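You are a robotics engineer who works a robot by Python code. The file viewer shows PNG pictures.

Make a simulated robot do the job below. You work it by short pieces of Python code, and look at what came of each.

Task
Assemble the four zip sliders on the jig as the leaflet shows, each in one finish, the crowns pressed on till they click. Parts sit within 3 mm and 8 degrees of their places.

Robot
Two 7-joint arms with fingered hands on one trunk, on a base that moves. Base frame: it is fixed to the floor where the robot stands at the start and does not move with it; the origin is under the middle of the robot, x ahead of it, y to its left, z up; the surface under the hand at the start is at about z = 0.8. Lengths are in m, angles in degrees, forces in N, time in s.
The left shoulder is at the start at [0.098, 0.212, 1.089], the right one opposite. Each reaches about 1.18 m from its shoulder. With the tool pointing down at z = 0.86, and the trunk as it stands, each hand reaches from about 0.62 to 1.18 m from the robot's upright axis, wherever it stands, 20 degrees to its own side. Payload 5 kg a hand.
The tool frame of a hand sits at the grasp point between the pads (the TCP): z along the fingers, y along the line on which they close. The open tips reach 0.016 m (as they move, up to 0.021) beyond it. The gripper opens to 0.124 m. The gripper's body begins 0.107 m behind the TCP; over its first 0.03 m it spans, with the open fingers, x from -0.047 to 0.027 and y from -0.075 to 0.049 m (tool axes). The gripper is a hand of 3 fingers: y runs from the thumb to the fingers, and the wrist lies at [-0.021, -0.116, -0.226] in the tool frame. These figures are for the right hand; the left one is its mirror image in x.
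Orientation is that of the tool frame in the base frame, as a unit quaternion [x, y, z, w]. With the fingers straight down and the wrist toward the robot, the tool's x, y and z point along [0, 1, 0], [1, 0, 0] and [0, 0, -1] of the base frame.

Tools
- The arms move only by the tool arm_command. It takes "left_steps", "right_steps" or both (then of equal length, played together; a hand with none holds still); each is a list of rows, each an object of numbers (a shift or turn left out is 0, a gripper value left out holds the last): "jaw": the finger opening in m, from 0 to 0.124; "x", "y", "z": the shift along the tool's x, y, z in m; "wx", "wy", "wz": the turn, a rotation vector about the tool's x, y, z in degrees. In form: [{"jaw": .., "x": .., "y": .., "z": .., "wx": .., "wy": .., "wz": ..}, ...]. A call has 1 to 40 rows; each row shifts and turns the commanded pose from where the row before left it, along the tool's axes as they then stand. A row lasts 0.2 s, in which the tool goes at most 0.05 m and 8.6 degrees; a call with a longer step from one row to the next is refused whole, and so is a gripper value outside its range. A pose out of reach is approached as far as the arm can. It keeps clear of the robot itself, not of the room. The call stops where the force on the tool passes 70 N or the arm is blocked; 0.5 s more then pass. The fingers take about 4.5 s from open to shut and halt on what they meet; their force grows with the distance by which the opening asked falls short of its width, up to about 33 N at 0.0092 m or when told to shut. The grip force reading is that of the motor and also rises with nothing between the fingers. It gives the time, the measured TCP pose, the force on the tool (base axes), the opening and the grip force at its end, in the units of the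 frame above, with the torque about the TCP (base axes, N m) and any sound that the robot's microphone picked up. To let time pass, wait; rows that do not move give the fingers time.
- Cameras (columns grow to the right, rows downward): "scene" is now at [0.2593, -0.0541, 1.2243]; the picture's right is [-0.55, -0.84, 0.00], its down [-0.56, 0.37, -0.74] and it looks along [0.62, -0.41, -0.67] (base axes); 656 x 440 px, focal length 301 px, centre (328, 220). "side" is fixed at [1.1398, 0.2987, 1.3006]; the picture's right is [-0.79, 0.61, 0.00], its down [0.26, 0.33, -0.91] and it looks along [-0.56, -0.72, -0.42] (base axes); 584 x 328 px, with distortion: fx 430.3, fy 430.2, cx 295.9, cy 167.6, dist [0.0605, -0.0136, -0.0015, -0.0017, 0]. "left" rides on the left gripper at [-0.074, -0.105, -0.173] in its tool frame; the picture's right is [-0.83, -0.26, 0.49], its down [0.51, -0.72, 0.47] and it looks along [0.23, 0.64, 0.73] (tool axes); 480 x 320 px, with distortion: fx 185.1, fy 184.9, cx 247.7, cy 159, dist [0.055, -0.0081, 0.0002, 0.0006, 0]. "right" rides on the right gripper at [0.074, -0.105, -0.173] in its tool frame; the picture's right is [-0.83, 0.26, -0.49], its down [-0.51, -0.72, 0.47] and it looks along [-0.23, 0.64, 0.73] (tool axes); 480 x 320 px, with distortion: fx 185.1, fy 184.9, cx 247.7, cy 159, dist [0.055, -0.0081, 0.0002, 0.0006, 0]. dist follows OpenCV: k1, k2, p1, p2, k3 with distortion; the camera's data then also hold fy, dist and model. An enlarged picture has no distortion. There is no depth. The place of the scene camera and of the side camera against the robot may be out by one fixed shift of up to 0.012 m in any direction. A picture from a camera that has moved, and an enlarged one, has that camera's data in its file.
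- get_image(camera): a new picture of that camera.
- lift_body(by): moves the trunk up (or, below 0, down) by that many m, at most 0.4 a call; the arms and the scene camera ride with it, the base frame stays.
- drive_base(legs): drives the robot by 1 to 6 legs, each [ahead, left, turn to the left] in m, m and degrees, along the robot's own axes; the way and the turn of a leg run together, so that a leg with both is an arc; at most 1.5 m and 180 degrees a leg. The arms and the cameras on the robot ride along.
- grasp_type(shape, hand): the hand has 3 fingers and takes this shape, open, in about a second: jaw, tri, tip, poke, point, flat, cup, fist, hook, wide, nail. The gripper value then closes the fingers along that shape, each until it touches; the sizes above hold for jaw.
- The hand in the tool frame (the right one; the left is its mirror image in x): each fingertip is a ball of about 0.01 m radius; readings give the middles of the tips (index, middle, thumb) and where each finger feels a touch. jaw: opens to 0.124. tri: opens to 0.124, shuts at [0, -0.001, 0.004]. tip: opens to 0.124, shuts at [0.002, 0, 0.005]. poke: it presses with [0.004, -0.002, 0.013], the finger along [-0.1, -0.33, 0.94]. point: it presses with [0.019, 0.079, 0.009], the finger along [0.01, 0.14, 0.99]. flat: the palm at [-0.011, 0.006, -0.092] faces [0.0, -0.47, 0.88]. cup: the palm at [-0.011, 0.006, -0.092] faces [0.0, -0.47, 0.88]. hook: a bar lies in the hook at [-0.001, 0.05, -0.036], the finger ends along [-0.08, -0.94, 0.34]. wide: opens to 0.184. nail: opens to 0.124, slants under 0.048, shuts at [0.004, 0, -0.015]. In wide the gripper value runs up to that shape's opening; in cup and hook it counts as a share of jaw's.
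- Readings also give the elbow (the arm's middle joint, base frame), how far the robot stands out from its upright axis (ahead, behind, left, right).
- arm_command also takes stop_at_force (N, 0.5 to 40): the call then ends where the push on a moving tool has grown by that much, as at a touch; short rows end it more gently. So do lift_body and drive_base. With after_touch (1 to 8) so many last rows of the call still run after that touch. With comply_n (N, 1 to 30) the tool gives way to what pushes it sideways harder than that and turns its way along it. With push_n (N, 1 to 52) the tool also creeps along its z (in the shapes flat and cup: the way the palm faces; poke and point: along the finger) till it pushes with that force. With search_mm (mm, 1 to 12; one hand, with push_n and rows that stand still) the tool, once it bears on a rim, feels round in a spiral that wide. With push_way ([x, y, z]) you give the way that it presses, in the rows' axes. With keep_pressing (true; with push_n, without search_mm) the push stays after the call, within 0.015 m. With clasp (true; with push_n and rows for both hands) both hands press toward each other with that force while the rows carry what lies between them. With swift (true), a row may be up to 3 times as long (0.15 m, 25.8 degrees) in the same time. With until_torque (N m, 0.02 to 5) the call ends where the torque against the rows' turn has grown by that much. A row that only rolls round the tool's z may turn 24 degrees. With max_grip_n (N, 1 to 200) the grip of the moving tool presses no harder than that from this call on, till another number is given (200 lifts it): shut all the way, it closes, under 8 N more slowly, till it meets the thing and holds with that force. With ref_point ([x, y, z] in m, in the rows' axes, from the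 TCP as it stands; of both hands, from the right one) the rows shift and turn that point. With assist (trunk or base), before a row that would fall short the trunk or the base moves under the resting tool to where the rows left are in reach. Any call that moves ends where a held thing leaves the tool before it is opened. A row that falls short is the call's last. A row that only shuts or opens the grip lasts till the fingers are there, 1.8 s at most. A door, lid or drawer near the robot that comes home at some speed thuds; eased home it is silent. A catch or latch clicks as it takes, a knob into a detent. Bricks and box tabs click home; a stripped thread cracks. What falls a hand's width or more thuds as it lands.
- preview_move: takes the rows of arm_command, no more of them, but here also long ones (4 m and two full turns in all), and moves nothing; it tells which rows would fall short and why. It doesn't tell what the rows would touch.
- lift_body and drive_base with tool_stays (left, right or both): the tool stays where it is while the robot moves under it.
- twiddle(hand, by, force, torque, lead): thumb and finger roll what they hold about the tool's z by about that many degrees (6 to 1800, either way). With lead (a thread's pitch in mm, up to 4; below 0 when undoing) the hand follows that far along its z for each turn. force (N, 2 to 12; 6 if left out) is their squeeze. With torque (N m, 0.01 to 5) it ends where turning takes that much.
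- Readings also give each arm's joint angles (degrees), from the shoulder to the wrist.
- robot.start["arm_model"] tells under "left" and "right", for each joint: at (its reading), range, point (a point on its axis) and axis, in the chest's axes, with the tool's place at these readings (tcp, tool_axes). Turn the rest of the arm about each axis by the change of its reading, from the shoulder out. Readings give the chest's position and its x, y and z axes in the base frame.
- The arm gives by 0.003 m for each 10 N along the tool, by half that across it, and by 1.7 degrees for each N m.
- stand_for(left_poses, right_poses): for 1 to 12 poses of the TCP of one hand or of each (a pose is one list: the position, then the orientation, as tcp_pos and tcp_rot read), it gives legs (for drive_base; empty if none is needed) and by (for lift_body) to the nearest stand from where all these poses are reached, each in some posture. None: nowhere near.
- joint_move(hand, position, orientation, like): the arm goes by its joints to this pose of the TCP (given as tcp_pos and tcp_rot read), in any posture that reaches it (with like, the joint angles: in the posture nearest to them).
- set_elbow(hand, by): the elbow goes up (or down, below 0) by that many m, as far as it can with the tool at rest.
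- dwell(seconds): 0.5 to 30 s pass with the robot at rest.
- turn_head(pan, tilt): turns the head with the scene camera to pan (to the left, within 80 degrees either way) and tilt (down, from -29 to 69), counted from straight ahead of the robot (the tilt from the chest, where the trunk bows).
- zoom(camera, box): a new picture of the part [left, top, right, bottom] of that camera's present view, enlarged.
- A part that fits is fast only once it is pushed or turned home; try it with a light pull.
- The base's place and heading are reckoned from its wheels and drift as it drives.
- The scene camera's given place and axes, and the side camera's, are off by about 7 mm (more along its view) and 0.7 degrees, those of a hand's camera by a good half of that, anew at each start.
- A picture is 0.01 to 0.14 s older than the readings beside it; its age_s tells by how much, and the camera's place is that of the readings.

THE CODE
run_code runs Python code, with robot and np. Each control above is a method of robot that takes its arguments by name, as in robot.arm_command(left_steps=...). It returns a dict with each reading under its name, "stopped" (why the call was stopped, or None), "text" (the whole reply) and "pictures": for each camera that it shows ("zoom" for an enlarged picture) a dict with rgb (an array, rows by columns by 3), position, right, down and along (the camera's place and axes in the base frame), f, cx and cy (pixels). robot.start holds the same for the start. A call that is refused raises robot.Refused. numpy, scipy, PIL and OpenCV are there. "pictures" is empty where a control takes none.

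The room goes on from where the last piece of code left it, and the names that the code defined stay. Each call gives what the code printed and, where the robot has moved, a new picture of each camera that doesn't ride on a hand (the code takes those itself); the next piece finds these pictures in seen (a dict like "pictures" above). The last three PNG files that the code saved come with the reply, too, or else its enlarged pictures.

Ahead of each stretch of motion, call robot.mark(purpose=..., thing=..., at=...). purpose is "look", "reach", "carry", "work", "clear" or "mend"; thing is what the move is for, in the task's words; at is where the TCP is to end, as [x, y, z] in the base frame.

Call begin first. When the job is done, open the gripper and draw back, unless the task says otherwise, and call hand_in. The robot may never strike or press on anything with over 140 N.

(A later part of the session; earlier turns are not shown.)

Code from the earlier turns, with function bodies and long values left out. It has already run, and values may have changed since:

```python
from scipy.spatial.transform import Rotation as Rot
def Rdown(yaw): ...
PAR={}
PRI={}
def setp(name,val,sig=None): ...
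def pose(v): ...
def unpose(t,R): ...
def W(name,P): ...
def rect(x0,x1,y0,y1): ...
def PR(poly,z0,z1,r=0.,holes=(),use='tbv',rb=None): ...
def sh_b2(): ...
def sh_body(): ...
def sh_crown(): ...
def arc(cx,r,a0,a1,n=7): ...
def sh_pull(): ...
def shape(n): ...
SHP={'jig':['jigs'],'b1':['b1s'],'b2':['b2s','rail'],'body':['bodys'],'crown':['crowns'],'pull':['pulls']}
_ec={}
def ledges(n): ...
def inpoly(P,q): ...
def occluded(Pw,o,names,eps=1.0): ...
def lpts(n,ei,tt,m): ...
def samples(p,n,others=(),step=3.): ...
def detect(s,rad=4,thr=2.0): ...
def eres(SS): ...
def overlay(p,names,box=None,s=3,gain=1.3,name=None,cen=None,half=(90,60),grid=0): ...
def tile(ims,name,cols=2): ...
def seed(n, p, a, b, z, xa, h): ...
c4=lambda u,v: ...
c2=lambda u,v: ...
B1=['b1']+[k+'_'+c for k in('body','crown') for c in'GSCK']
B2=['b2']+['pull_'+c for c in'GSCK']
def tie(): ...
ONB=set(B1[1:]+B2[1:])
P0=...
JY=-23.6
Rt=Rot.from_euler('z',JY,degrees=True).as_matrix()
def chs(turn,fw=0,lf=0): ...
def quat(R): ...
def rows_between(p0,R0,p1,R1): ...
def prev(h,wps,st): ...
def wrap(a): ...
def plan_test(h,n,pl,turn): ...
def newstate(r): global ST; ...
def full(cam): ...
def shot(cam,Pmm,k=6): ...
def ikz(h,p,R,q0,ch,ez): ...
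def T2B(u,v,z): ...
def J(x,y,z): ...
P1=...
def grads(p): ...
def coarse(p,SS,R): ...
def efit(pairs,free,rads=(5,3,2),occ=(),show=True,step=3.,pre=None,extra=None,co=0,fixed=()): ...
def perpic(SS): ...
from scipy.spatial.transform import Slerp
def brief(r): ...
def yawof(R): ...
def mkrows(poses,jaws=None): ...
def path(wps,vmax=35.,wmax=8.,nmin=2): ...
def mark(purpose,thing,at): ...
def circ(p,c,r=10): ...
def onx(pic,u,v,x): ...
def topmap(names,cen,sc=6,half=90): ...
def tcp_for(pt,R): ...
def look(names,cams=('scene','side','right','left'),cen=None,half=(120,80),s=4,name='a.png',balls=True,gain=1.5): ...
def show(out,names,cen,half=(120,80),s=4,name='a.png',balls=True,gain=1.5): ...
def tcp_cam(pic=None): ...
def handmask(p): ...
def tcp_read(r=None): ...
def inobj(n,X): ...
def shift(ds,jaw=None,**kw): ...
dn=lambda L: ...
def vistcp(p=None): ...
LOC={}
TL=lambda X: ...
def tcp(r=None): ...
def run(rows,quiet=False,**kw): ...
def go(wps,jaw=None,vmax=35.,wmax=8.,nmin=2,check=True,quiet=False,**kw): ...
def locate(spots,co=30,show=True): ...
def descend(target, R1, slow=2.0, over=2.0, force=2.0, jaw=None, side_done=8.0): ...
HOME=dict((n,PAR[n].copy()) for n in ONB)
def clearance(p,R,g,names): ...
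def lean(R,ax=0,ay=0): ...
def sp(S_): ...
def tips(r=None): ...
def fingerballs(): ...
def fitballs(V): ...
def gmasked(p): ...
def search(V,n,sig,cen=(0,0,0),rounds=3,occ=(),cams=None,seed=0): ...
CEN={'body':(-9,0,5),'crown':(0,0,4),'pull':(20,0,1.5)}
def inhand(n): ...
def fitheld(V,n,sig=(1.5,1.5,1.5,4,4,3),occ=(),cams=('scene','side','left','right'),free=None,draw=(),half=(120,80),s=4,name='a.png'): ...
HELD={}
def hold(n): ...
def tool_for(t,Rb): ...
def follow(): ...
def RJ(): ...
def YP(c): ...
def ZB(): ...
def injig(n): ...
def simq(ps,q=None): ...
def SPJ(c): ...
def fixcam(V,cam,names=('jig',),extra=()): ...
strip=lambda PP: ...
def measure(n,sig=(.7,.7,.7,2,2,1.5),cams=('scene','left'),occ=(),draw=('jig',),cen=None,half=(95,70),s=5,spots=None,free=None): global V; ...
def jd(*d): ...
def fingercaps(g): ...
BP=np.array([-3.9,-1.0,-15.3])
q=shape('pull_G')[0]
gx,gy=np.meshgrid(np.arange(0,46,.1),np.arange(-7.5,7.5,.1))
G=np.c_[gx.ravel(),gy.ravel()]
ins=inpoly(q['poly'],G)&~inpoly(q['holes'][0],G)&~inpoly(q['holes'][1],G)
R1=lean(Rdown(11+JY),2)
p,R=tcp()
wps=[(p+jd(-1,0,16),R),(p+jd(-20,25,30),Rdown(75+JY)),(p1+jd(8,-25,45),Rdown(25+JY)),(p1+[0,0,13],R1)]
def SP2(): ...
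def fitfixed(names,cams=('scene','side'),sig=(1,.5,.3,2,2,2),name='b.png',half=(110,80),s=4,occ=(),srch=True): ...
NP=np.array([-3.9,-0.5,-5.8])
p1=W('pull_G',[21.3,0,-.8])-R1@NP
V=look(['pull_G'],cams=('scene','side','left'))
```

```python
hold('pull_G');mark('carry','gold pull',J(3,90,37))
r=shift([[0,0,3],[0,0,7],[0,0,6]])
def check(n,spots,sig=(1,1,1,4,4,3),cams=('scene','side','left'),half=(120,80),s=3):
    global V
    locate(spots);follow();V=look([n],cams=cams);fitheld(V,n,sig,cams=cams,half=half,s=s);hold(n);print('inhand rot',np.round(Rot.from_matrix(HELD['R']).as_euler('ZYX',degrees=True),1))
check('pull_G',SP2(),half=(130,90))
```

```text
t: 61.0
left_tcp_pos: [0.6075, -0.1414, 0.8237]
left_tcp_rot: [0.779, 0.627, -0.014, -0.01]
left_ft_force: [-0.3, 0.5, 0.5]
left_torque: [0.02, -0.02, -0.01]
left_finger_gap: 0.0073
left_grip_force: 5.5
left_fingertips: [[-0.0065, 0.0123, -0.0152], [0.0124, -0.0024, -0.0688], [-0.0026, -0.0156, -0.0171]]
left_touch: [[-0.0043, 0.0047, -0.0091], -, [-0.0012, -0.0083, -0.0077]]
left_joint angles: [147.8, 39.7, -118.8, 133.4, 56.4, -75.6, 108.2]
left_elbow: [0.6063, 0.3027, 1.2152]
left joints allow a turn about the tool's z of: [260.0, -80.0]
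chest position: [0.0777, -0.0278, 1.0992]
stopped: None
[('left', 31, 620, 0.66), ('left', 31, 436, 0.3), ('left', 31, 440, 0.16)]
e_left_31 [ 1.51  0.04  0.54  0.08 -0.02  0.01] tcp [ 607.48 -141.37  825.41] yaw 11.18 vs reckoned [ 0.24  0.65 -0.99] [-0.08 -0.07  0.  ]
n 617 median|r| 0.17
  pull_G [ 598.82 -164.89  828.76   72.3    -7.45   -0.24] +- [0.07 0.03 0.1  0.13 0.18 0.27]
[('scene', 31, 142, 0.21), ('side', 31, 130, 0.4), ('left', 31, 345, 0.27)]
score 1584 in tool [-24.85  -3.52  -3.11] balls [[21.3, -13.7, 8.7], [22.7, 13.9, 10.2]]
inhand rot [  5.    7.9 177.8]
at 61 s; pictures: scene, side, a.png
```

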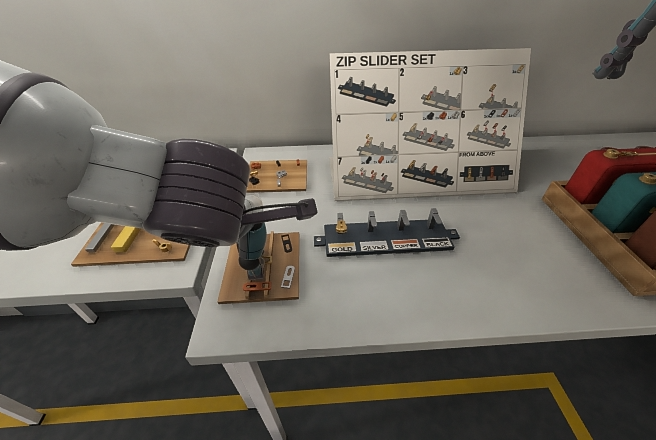

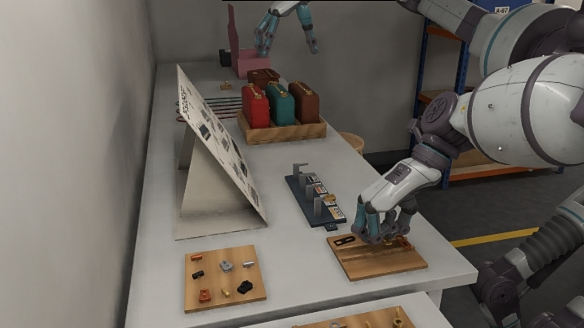

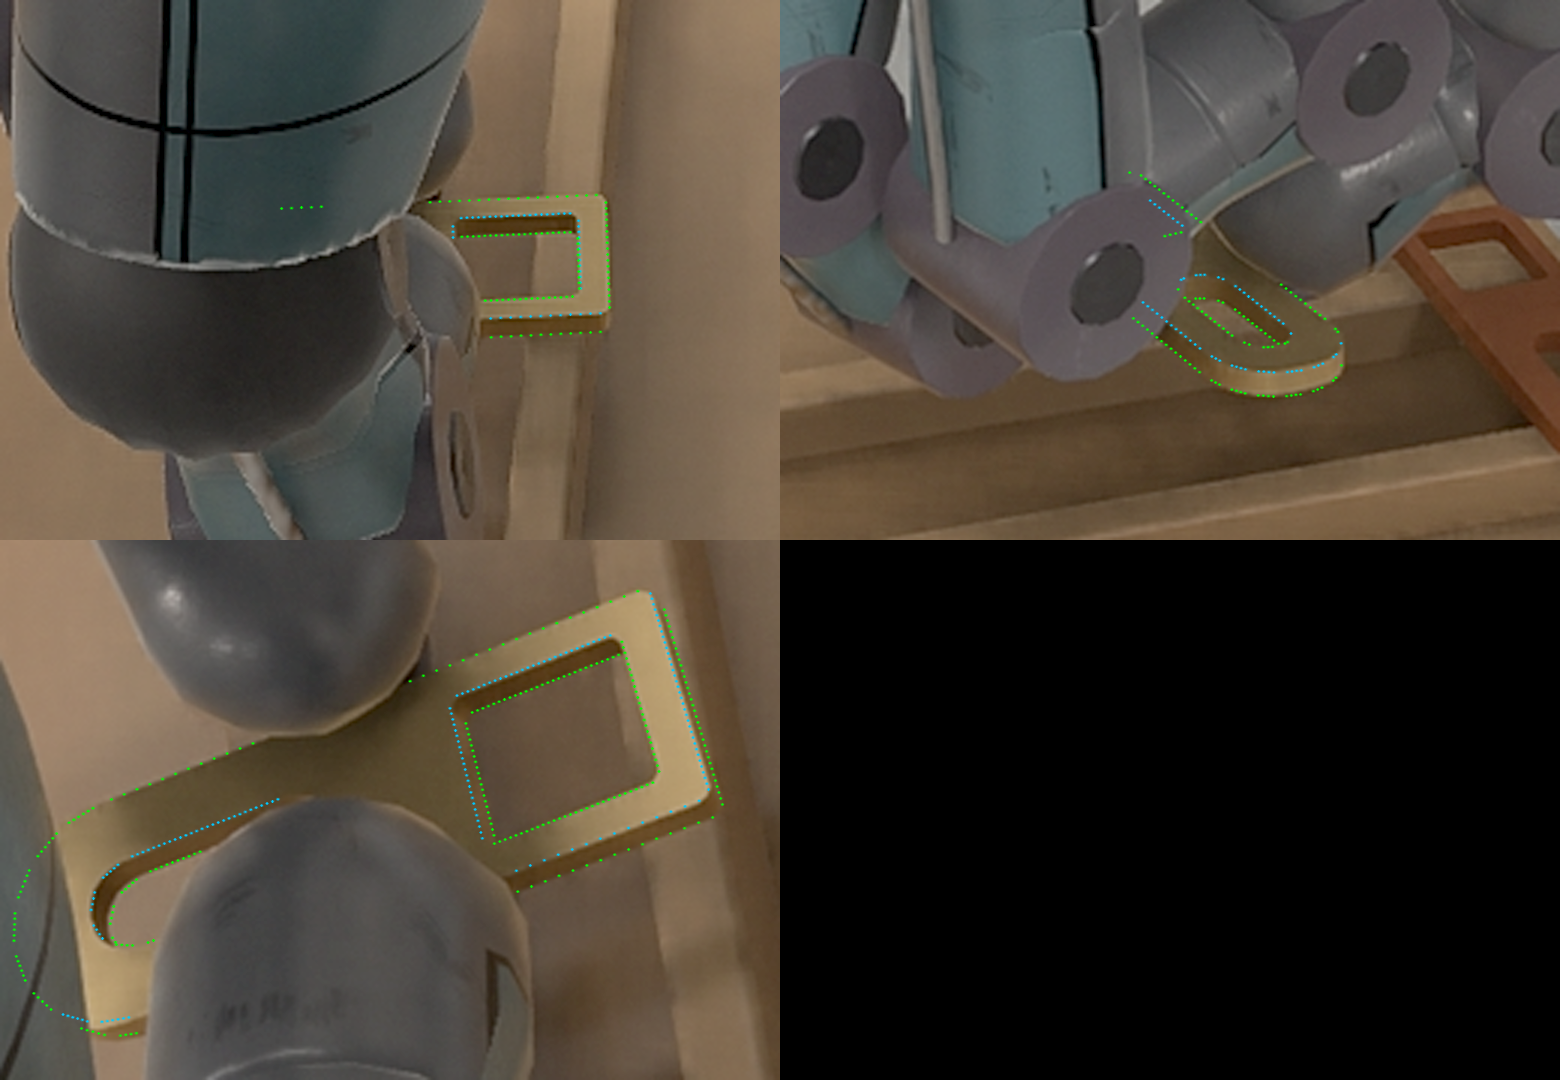

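```python
def pull_target(c,h=0,pitch=0):
    b='body_'+c;yw=(PAR[b][3]-PAR['jig'][3])*.35;Rb=RJ()@Rot.from_euler('ZY',[yw,pitch],degrees=True).as_matrix()
    t=W(b,[-6.5,0,PAR['bodys'][8]])-Rb@np.array([6.9,0,0]);return t+[0,0,h],Rb
pe,Re=tool_for(*pull_target('G',11));p,R=tcp();print(pe@Rt,yawof(Re))
sl=Slerp([0,1],Rot.from_matrix([R,Re]));S_=lambda a:sl(a).as_matrix()
wps=[(p+jd(8,-12,32),S_(.2)),(p*.4+pe*.6+[0,0,30],S_(.65)),(pe+[0,0,7],S_(.96)),(pe,Re)]
print([(np.round(q),np.round(e,2)) for q,e,ok in simq(path(wps))[-1:]])
mark('carry','gold pull',pe-[0,0,11])
go(wps,vmax=25,wmax=7.5)
def SPJ(c):
    y=YP(c);return [(J(-15,y,25),4,['jig']),(J(-20,y-60 if c!='K' else y+120,20),4,['jig']),(J(-20,y+60 if c!='G' else y-120,20),4,['jig'])]
measure('pull_G',(1,1,1,3,4,2),occ=['body_G'],half=(130,90),s=3.5,cen=(10,0,0))
```

```text
[690.7553 -37.797  857.9572] -86.39784590241496
[(array([ 134.,   29., -101.,   96.,  120.,  -54.,  -30.]), array([0.5 , 0.44, 1.14]))]
t: 64.5
left_tcp_pos: [0.6175, -0.3105, 0.8565]
left_tcp_rot: [0.982, -0.173, -0.063, -0.035]
left_ft_force: [0.3, 0.7, 0.1]
left_torque: [0.02, -0.02, -0.03]
left_finger_gap: 0.0063
left_grip_force: 4.7
left_fingertips: [[-0.0053, 0.0123, -0.0139], [0.0124, -0.0024, -0.0688], [-0.0026, -0.0156, -0.0171]]
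left_touch: [[-0.0032, 0.0054, -0.0068], -, [-0.0006, -0.0085, -0.007]]
left_joint angles: [132.0, 29.1, -98.5, 96.4, 117.4, -56.0, -28.8]
left_elbow: [0.6413, 0.2064, 1.1286]
left joints allow a turn about the tool's z of: [150.0, -210.0]
chest position: [0.0784, -0.0282, 1.0998]
stopped: None
rows 15 read err mm [-1.36 -0.48 -1.08] deg [-0.03  0.15 -0.09]
[('left', 32, 279, 0.13), ('left', 32, 543, 0.16), ('left', 32, 642, 0.18)]
e_left_32 [ 1.05  0.88  0.1  -0.04 -0.03 -0.02] tcp [ 617.6  -310.92  857.06] yaw -86.51 vs reckoned [-0.25  0.26 -0.9 ] [-0.07  0.12 -0.11]
e_scene_32 [-0.04 -0.12  0.02  0.01 -0.    0.02] [('scene', 32, 403, 0.15), ('scene', 32, 921, 0.14)]
n 546 median|r| 0.14
  pull_G [ 595.76 -300.15  862.94  -24.05   -1.11    6.16] +- [0.02 0.05 0.07 0.12 0.16 0.31]
[('scene', 32, 233, 0.26), ('left', 32, 313, 0.23)]
score 1480 in tool [-24.77  -2.88  -2.42] balls [[21.2, -13.3, 8.8], [22.9, 15.0, 9.7]]
IN JIG [-21.81  -0.23  51.59  -0.54  -1.11   6.16] inhand rot [   3.9    9.1 -176. ]
at 64 s; pictures: scene, side, a.png
```

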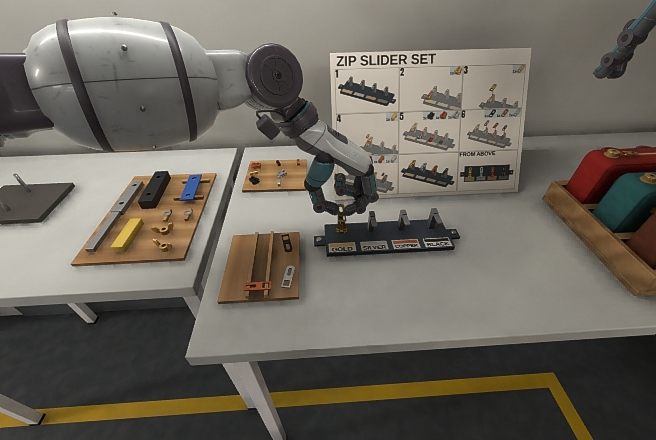

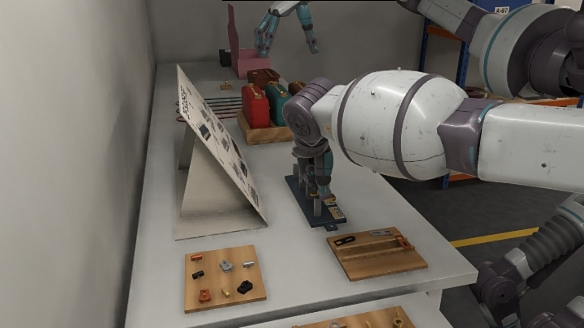

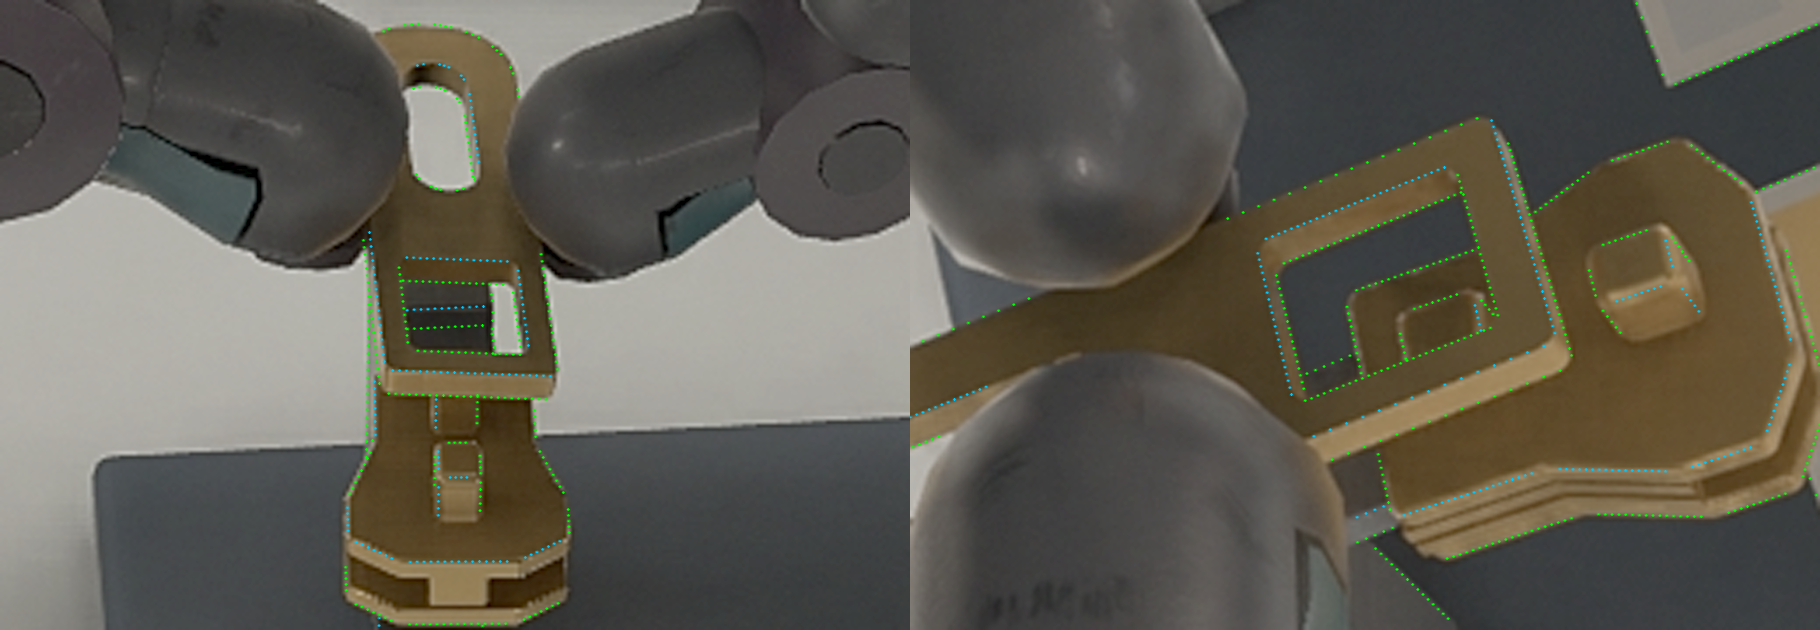

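```python
pe,Re=tool_for(*pull_target('G',.4))
go([(pe+[0,0,6.5],Re),(pe,Re)],vmax=3.5,wmax=5,stop_at_force=3)
measure('pull_G',(.6,.6,.6,2,2,1.5),occ=['body_G'],half=(130,90),s=3.5,cen=(10,0,0))
```

```text
t: 65.9
left_tcp_pos: [0.618, -0.3105, 0.8473]
left_tcp_rot: [0.979, -0.184, -0.084, 0.012]
left_ft_force: [0.1, 0.1, 1.1]
left_torque: [0.0, -0.01, 0.03]
left_finger_gap: 0.0063
left_grip_force: 5.3
left_fingertips: [[-0.0053, 0.0123, -0.0139], [0.0124, -0.0024, -0.0688], [-0.0026, -0.0156, -0.0171]]
left_touch: [[-0.0042, 0.0061, -0.0067], -, [-0.0005, -0.0089, -0.007]]
left_joint angles: [128.0, 31.0, -96.1, 95.9, 120.7, -54.1, -34.4]
left_elbow: [0.6419, 0.2244, 1.0975]
left joints allow a turn about the tool's z of: [140.0, -220.0]
chest position: [0.0773, -0.0285, 1.0993]
stopped: None
rows 5 read err mm [-0.79 -1.91  0.84] deg [ 0.17 -0.14 -0.05]
[('left', 33, 284, 0.14), ('left', 33, 569, 0.18), ('left', 33, 604, 0.17)]
e_left_33 [ 0.56  2.02 -0.79  0.12  0.04  0.01] tcp [ 617.14 -311.11  847.51] yaw -87.55 vs reckoned [-0.33  0.48 -0.2 ] [ 0.29 -0.1  -0.04]
e_scene_33 [-0.14 -0.07  0.14  0.02 -0.    0.01] [('scene', 33, 489, 0.14), ('scene', 33, 921, 0.14)]
n 504 median|r| 0.17
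  pull_G [ 595.84 -299.6   853.58  -24.87   -0.09    0.34] +- [0.03 0.05 0.08 0.13 0.17 0.37]
[('scene', 33, 235, 0.38), ('left', 33, 269, 0.23)]
score 1221 in tool [-24.71  -2.73  -2.25] balls [[21.2, -13.2, 8.8], [22.6, 15.4, 9.5]]
IN JIG [-21.96   0.31  42.23  -1.36  -0.09   0.34] inhand rot [   3.8    9.2 -176. ]
at 66 s; pictures: scene, side, a.png
```

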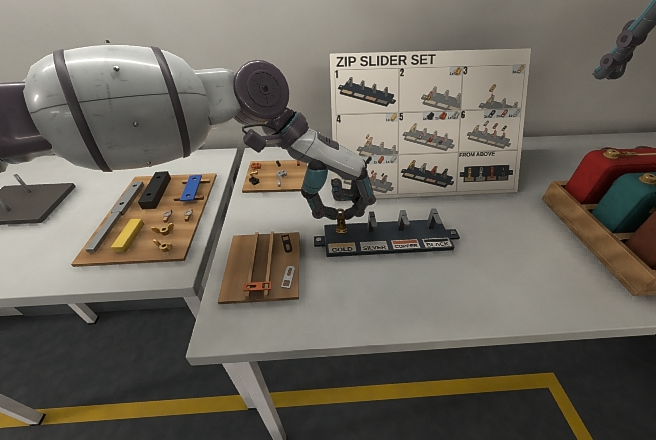

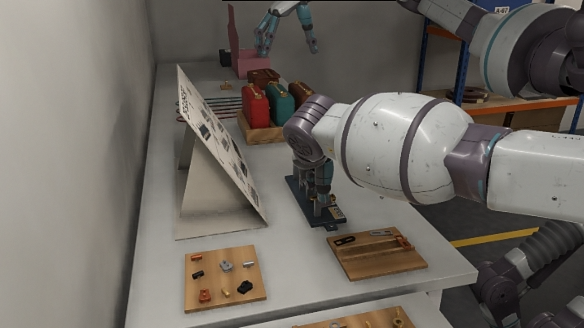

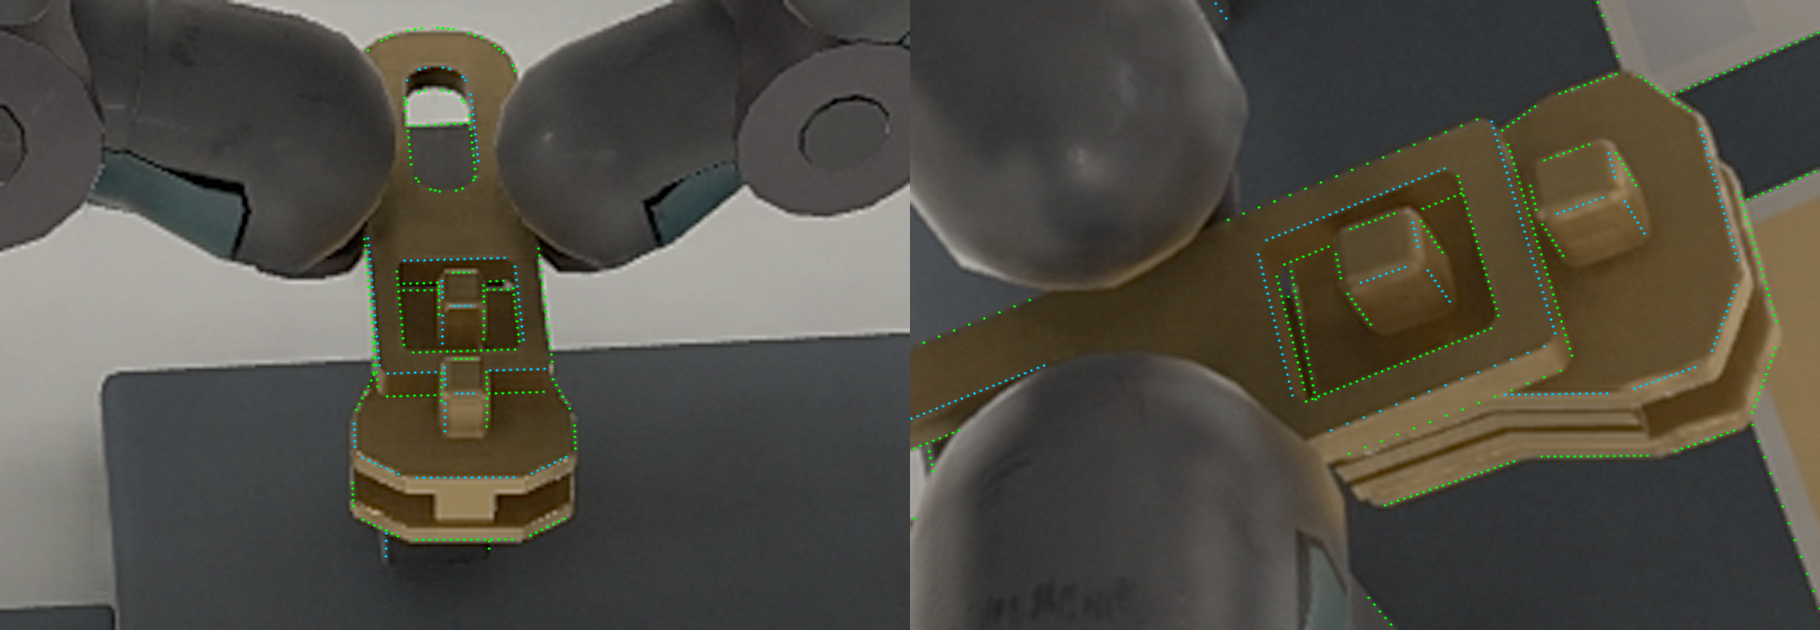

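```python
NC=np.array([-0.3,-0.5,-5.8])  # between the nails' leading corners
R1=Rdown(PAR['crown_G'][3]+6);p1=W('crown_G',[0,0,5.0])-R1@NC;print([clearance(p1,R1,g,[m for m in B1[1:] if m in ONB and m!='crown_G']) for g in(25,14)])
p,R=tcp()
mark('clear','gold pull',p+[0,0,20])
r=shift([jd(.3,.5,0)],jaw=0.025,quiet=True);HELD.clear()
mark('reach','gold crown',p1)
sl=Slerp([0,1],Rot.from_matrix([R,R1]))
go([(p+jd(0,.5,18),R),(p*.55+p1*.45+jd(0,25,50),S_(.6)),(p1+[0,0,30],R1),(p1+[0,0,13],R1)])
def SP1f(): return sp([(W('b1',[x,y,0]),3.5,B1) for x,y in((-30,45),(-40,-5),(30,50))])
_=locate(SP1f());V=look(['crown_G','body_K','body_C'],cams=('scene','side','left','right'),half=(130,90),s=3);print(inobj('crown_G',fitballs(V)),tcp()[0]-p1)
_=fitfixed(['pull_G','body_G'],cams=('scene',),sig=(.5,.8,0,0,0,2))
```

```text
[{}, {}]
t: 70.0
left_tcp_pos: [0.901, -0.223, 0.8208]
left_tcp_rot: [1.0, 0.025, -0.001, -0.001]
left_ft_force: [-0.2, -0.3, -0.5]
left_torque: [-0.01, 0.01, 0.0]
left_finger_gap: 0.0256
left_grip_force: 0.1
left_fingertips: [[-0.0046, 0.023, -0.0153], [0.0126, -0.0056, -0.0573], [-0.0031, -0.0239, -0.0172]]
left_joint angles: [127.0, 32.9, -97.2, 69.0, 116.0, -53.6, -39.9]
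left_elbow: [0.638, 0.2406, 1.0891]
left joints allow a turn about the tool's z of: [70.0, -200.0]
chest position: [0.0777, -0.0287, 1.0991]
stopped: None
rows 11 read err mm [ 0.28 -3.84 -0.03] deg [-0.02  0.09 -0.04]
[('left', 35, 339, 0.38), ('left', 35, 432, 0.32), ('left', 35, 259, 0.26)]
e_left_35 [-0.14 -0.44  1.1   0.23 -0.01 -0.04] tcp [ 899.64 -224.63  821.94] yaw -63.62 vs reckoned [ 0.11 -3.66  0.69] [ 0.2   0.07 -0.08]
[[ 27.0563  -1.9401  26.8887]
 [-19.0676  -4.3679  29.3841]] [ 0.107  -3.6617 13.6916]
e_scene_35 [ 0.03 -0.09 -0.07  0.01  0.    0.  ] [('scene', 35, 527, 0.14)]
[('scene', 35, 313, 0.26)]
pull_G IN JIG [-21.73   0.99  42.17  -2.73  -0.12  -0.77]
[('scene', 35, 164, 0.37)]
body_G IN JIG [-8.65 -0.34 35.23 -4.42 -0.83  0.4 ]
at 70 s; pictures: scene, side, a.png, b.png
```

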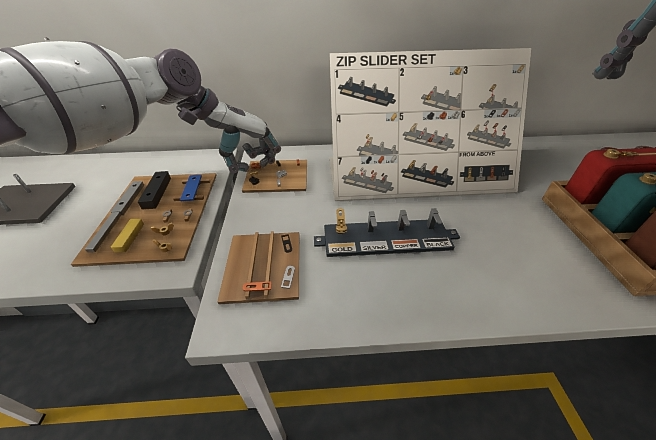

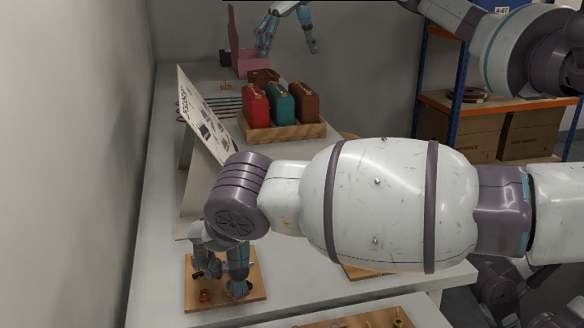

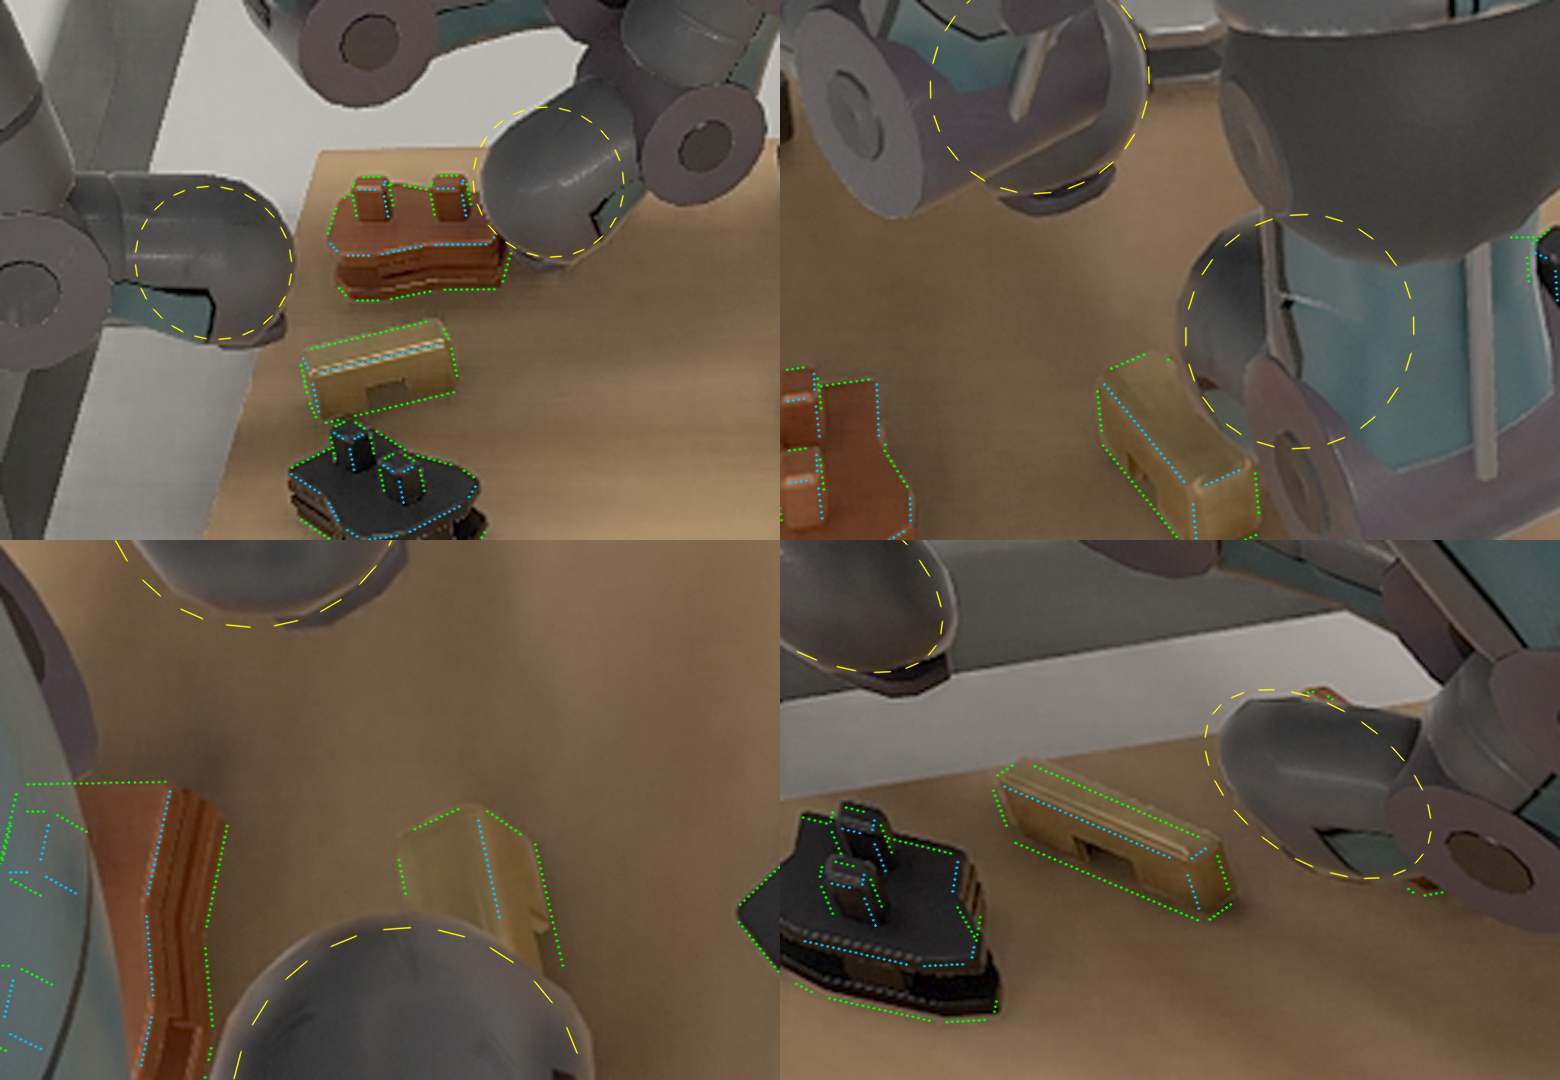

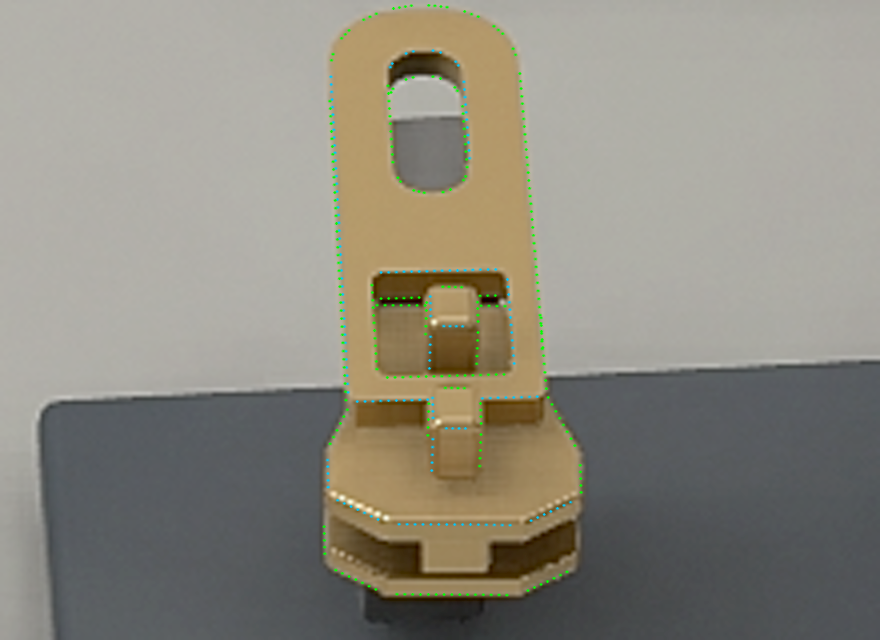

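```python
def setjig(n,v):
    t,R=pose(np.array(v,float));PAR[n][:]=unpose(J(t[0],t[1]+YP(n[-1]),t[2]),RJ()@R)
setjig('body_G',[-8.15,-.5,34.49,-4.3,0,0])
efit([(V[c],['crown_G']) for c in('scene','side','left')],{'crown_G':[0,1,3]},(2,1.5),step=2)
R1=Rdown(PAR['crown_G'][3]+6);p1=W('crown_G',[0,0,5.0])-R1@NC
go([(p1+[0,0,8],R1),(p1,R1)],vmax=4,quiet=True,stop_at_force=4)
r=run([dict(jaw=0.0),dict(jaw=0.0)],max_grip_n=4)
ONB.discard('crown_G');HOME['crown_G']=PAR['crown_G'].copy();hold('crown_G');check('crown_G',SP1f(),(1,1,.7,4,4,4));print(tcp()[0]-p1)
```

```text
n 223 median|r| 0.28
  crown_G [ 899.3  -220.8   809.05  -92.9     0.      0.  ] +- [0.06 0.09 0.5 ]
rows 5 read err mm [-0.75  1.65 -0.43] deg [-0.35  0.21  0.19]
t: 73.0
left_tcp_pos: [0.8996, -0.2171, 0.8081]
left_tcp_rot: [1.0, 0.028, -0.001, 0.004]
left_ft_force: [-0.1, 0.6, 1.3]
left_mean force: [0.03, -0.01, 0.59]
left_torque: [0.01, 0.02, -0.04]
left_finger_gap: 0.0124
left_grip_force: 4.6
left_fingertips: [[-0.0053, 0.015, -0.0149], [0.012, -0.0053, -0.0641], [-0.0034, -0.0202, -0.0179]]
left_touch: [[0.0014, 0.0077, -0.0058], -, [-0.0009, -0.0122, -0.0068]]
left_joint angles: [125.8, 33.6, -96.8, 69.4, 115.6, -52.7, -40.1]
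left_elbow: [0.6367, 0.2444, 1.0818]
left joints allow a turn about the tool's z of: [70.0, -200.0]
chest position: [0.0774, -0.0286, 1.0991]
stopped: None
[('left', 37, 270, 0.36), ('left', 37, 404, 0.36), ('left', 37, 193, 0.23)]
e_left_37 [ 0.91 -0.84  1.05  0.13  0.03 -0.06] tcp [ 899.54 -220.04  808.87] yaw -63.16 vs reckoned [-0.09  1.24  0.62] [-0.25  0.23  0.14]
n 188 median|r| 0.19
  crown_G [ 899.17 -218.14  809.41  -94.11    0.21   -1.05] +- [0.07 0.11 0.08 0.43 0.74 0.87]
[('scene', 37, 58, 0.28), ('side', 37, 59, 0.45), ('left', 37, 71, 0.28)]
score 414 in tool [-0.26 -1.92 -0.55] balls [[17.4, -3.0, 12.9], [-17.2, -4.8, 15.1]]
inhand rot [ 97.4  -0.5 179.2]
[-0.0853  1.2442  0.6153]
at 73 s; pictures: scene, side, a.png
```

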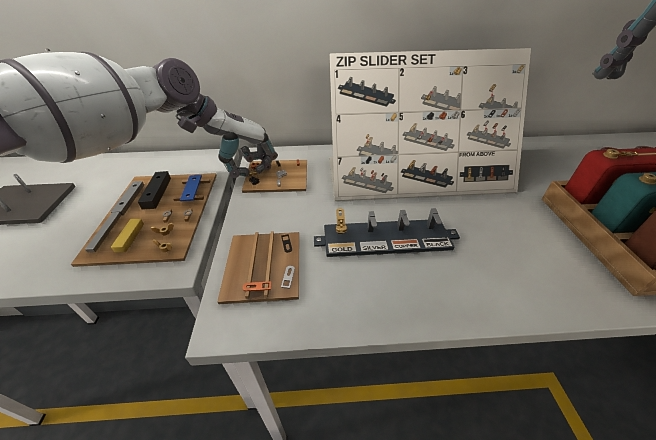

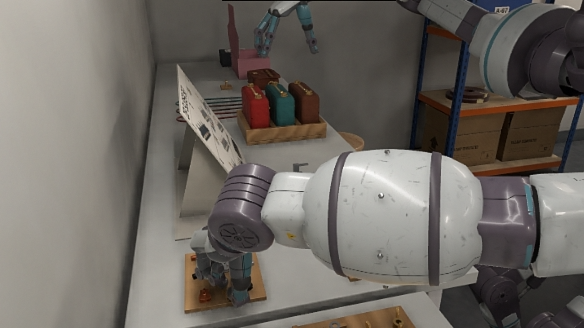

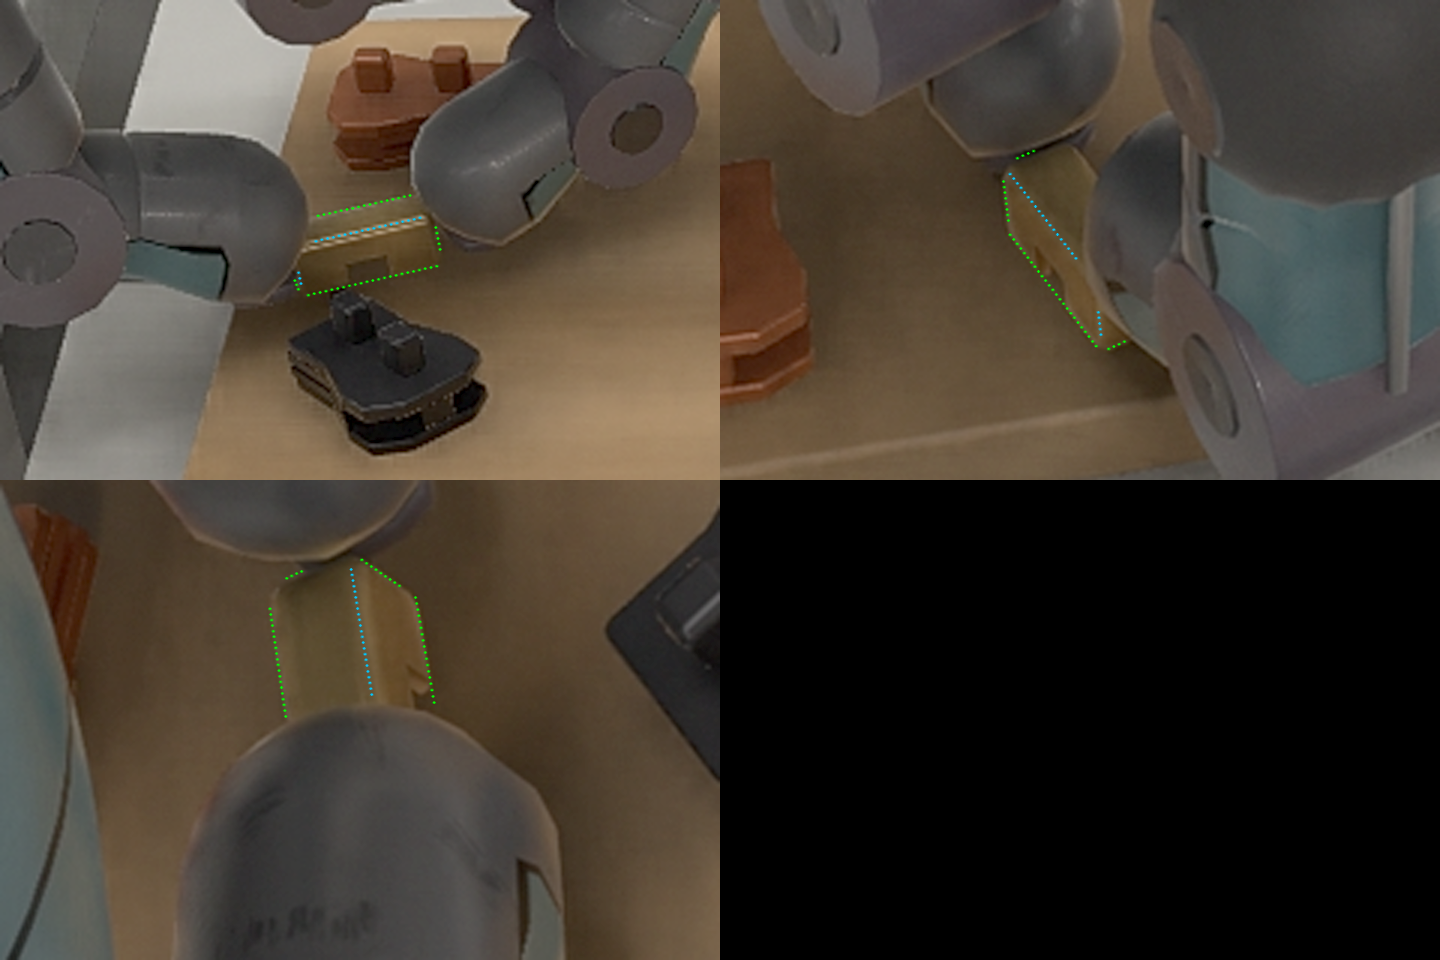

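```python
mark('carry','gold crown',J(-20,90,45))
r=shift([[0,0,3],[0,0,7],[0,0,6]])
check('crown_G',SP1f(),(1,1,.7,6,4,4))
```

```text
t: 74.1
left_tcp_pos: [0.8997, -0.217, 0.8238]
left_tcp_rot: [1.0, 0.028, -0.001, 0.004]
left_ft_force: [0.5, 0.7, -0.3]
left_torque: [-0.02, -0.03, 0.01]
left_finger_gap: 0.0123
left_grip_force: 4.2
left_fingertips: [[-0.0053, 0.015, -0.0149], [0.0117, -0.0038, -0.0671], [-0.0034, -0.0202, -0.0179]]
left_touch: [[0.0006, 0.0081, -0.0061], -, [-0.0012, -0.0125, -0.0072]]
left_joint angles: [127.3, 33.6, -97.5, 69.6, 116.6, -53.1, -39.8]
left_elbow: [0.6375, 0.2448, 1.0953]
left joints allow a turn about the tool's z of: [70.0, -200.0]
chest position: [0.0775, -0.0286, 1.0993]
stopped: None
[('left', 38, 322, 0.28), ('left', 38, 424, 0.33), ('left', 38, 233, 0.27)]
e_left_38 [ 0.4  -0.72  1.56  0.14 -0.06  0.03] tcp [ 899.62 -220.02  824.81] yaw -63.13 vs reckoned [ 0.08  0.02 -0.06] [-0.01 -0.08  0.03]
n 193 median|r| 0.21
  crown_G [ 899.45 -217.92  825.24  -95.02   -0.46    0.16] +- [0.11 0.11 0.08 0.65 0.84 0.98]
[('scene', 38, 70, 0.53), ('side', 38, 58, 0.51), ('left', 38, 65, 0.5)]
score 394 in tool [-0.05 -2.1  -0.44] balls [[17.4, -2.5, 13.0], [-16.9, -4.8, 15.8]]
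inhand rot [  98.3    0.2 -179.7]
at 74 s; pictures: scene, side, a.png
```

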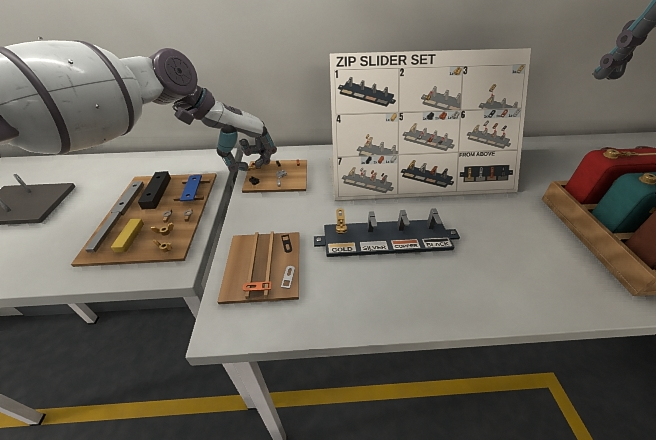

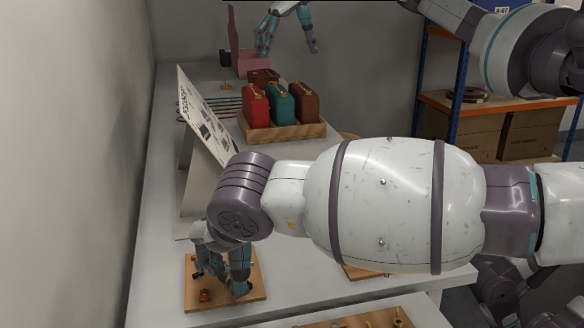

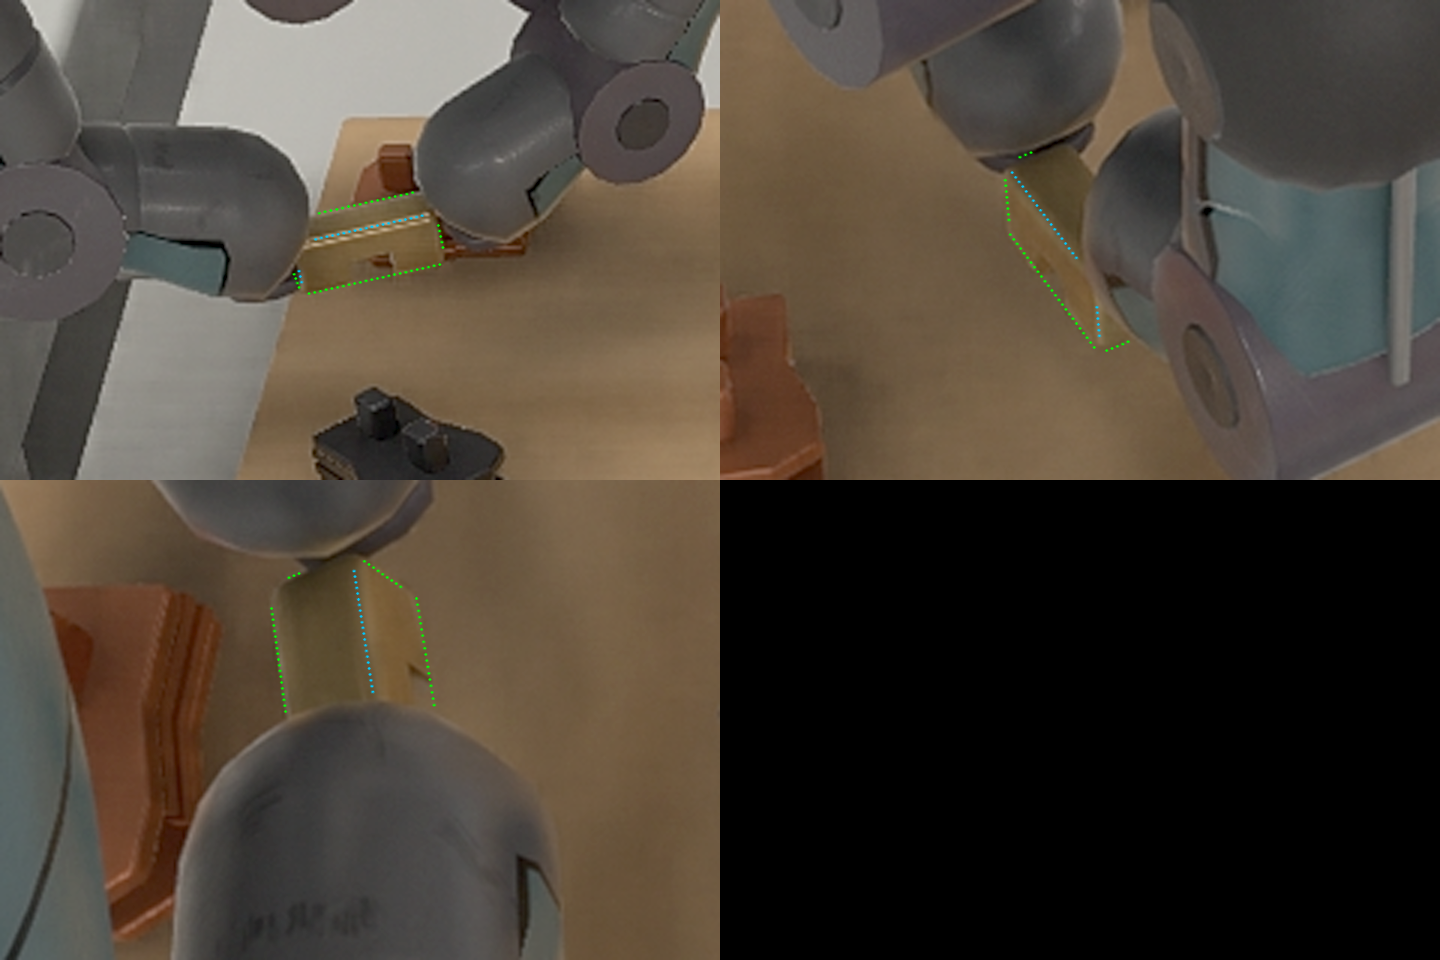

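```python
def sh_crown():
    L,w,H=PAR['crowns'];nw,nh=PAR['notch']
    return [PR(rect(-L/2,L/2,-w/2,w/2),nh,H,1.3,use='tv'),PR(rect(-L/2,-nw/2,-w/2,w/2),0,nh,0,use='b',rb=.5),PR(rect(nw/2,L/2,-w/2,w/2),0,nh,0,use='b',rb=.5)]
setp('notch',[5.5,3.5],1);SHP['crown']=['crowns','notch'];_ec.clear()
_ledges0=ledges
def ledges(n):
    E=_ledges0(n)
    if n.startswith('crown'):
        L,w,H=PAR['crowns'];nw,nh=PAR['notch'];E=E.copy();E[E[:,13]==2,2]=0;X=[]
        for sy in(-1,1):
            X.append([-nw/2,sy*w/2,nh,nw/2,sy*w/2,nh,0,sy,0,0,0,-1,0,1])
            for sx in(-1,1):X.append([sx*nw/2,sy*w/2,0,sx*nw/2,sy*w/2,nh,0,sy,0,-sx,0,0,0,3])
        E=np.r_[E,X]
    return E
cs=['crown_S','crown_C','crown_K']
SS=efit([(p,cs) for p,n in P0[:6]+[P1[0],P1[6]]+LOC[18][:3]],{'notch':None,'crowns':None,**{c:[0,1,3] for c in cs}},(3,2,1.5),step=2,occ=['body_S'])
def crown_target(c,h=0,flip=None):
    b='body_'+c;t,Rb=pose(PAR[b]);return W(b,[-12,0,PAR['bodys'][8]+h]),Rb
pe,Re=tool_for(*crown_target('G',11.5));p,R=tcp();print(pe@Rt,yawof(Re))
sl=Slerp([0,1],Rot.from_matrix([R,Re]))
wps=[(p+jd(-15,-10,25),S_(.1)),(p*.4+pe*.6+[0,0,40],S_(.6)),(pe+jd(4,4,14),S_(.96)),(pe,Re)]
print([(np.round(q),np.round(e,2)) for q,e,ok in simq(path(wps))[-1:]])
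mark('carry','gold crown',pe-[0,0,11])
go(wps,vmax=28,wmax=7)
measure('crown_G',(.7,.7,.7,5,3,3),cams=('scene','side','left'),occ=['body_G','pull_G'],half=(110,80),s=4,cen=(0,0,-3))
```

```text
n 1985 median|r| 0.28
  notch [5.73 3.68] +- [0.08 0.06]
  crowns [19.73  6.87  8.39] +- [0.04 0.03 0.03]
  crown_S [ 829.88 -260.94  809.05  -18.57    0.      0.  ] +- [0.04 0.03 0.26]
  crown_C [ 893.24 -336.93  809.05  -18.55    0.      0.  ] +- [0.05 0.04 0.33]
  crown_K [ 913.57 -290.09  809.05   -2.08    0.      0.  ] +- [0.03 0.02 0.2 ]
[669.8834 -35.7071 864.5759] 4.072767148432689
[(array([ 151.,   21., -115.,  120.,   64.,  -71.,  106.]), array([0.5 , 0.38, 1.27]))]
t: 77.3
left_tcp_pos: [0.6004, -0.2985, 0.8614]
left_tcp_rot: [0.818, 0.575, -0.001, 0.002]
left_ft_force: [0.3, -0.5, -0.1]
left_torque: [-0.01, 0.04, 0.01]
left_finger_gap: 0.0124
left_grip_force: 4.1
left_fingertips: [[-0.0053, 0.015, -0.0149], [0.0117, -0.0038, -0.0671], [-0.0034, -0.0202, -0.0179]]
left_touch: [[0.0014, 0.0081, -0.0065], -, [0.0, -0.0119, -0.0073]]
left_joint angles: [148.5, 21.5, -113.4, 119.9, 62.7, -73.2, 105.6]
left_elbow: [0.6193, 0.1596, 1.2468]
left joints allow a turn about the tool's z of: [250.0, -120.0]
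chest position: [0.0778, -0.0286, 1.0988]
stopped: None
rows 14 read err mm [-0.07  1.44 -3.97] deg [ 0.05 -0.37 -0.27]
[('left', 39, 420, 0.14), ('left', 39, 644, 0.14), ('left', 39, 619, 0.13)]
e_left_39 [-0.52  0.1   0.97 -0.01  0.06 -0.01] tcp [ 598.79 -299.4   861.44] yaw 3.79 vs reckoned [-0.77  1.51 -3.14] [ 0.05 -0.31 -0.28]
e_scene_39 [ 0.03 -0.17  0.05  0.01  0.01 -0.  ] [('scene', 39, 450, 0.14), ('scene', 39, 919, 0.15)]
e_side_39 [ 0.2   0.4  -0.05 -0.01  0.01  0.01] [('side', 39, 531, 0.18)]
n 192 median|r| 0.24
  crown_G [ 596.68 -298.62  861.77  -27.35    0.28    1.56] +- [0.07 0.08 0.05 0.61 0.59 0.77]
[('side', 39, 111, 0.46), ('left', 39, 81, 0.22)]
score 488 in tool [ 0.01 -2.25 -0.33] balls [[17.3, -2.8, 13.7], [-17.1, -4.7, 15.7]]
IN JIG [-21.58   1.54  50.41  -3.84   0.28   1.56] inhand rot [  97.5   -0.3 -178.3]
at 77 s; pictures: scene, side, a.png
```

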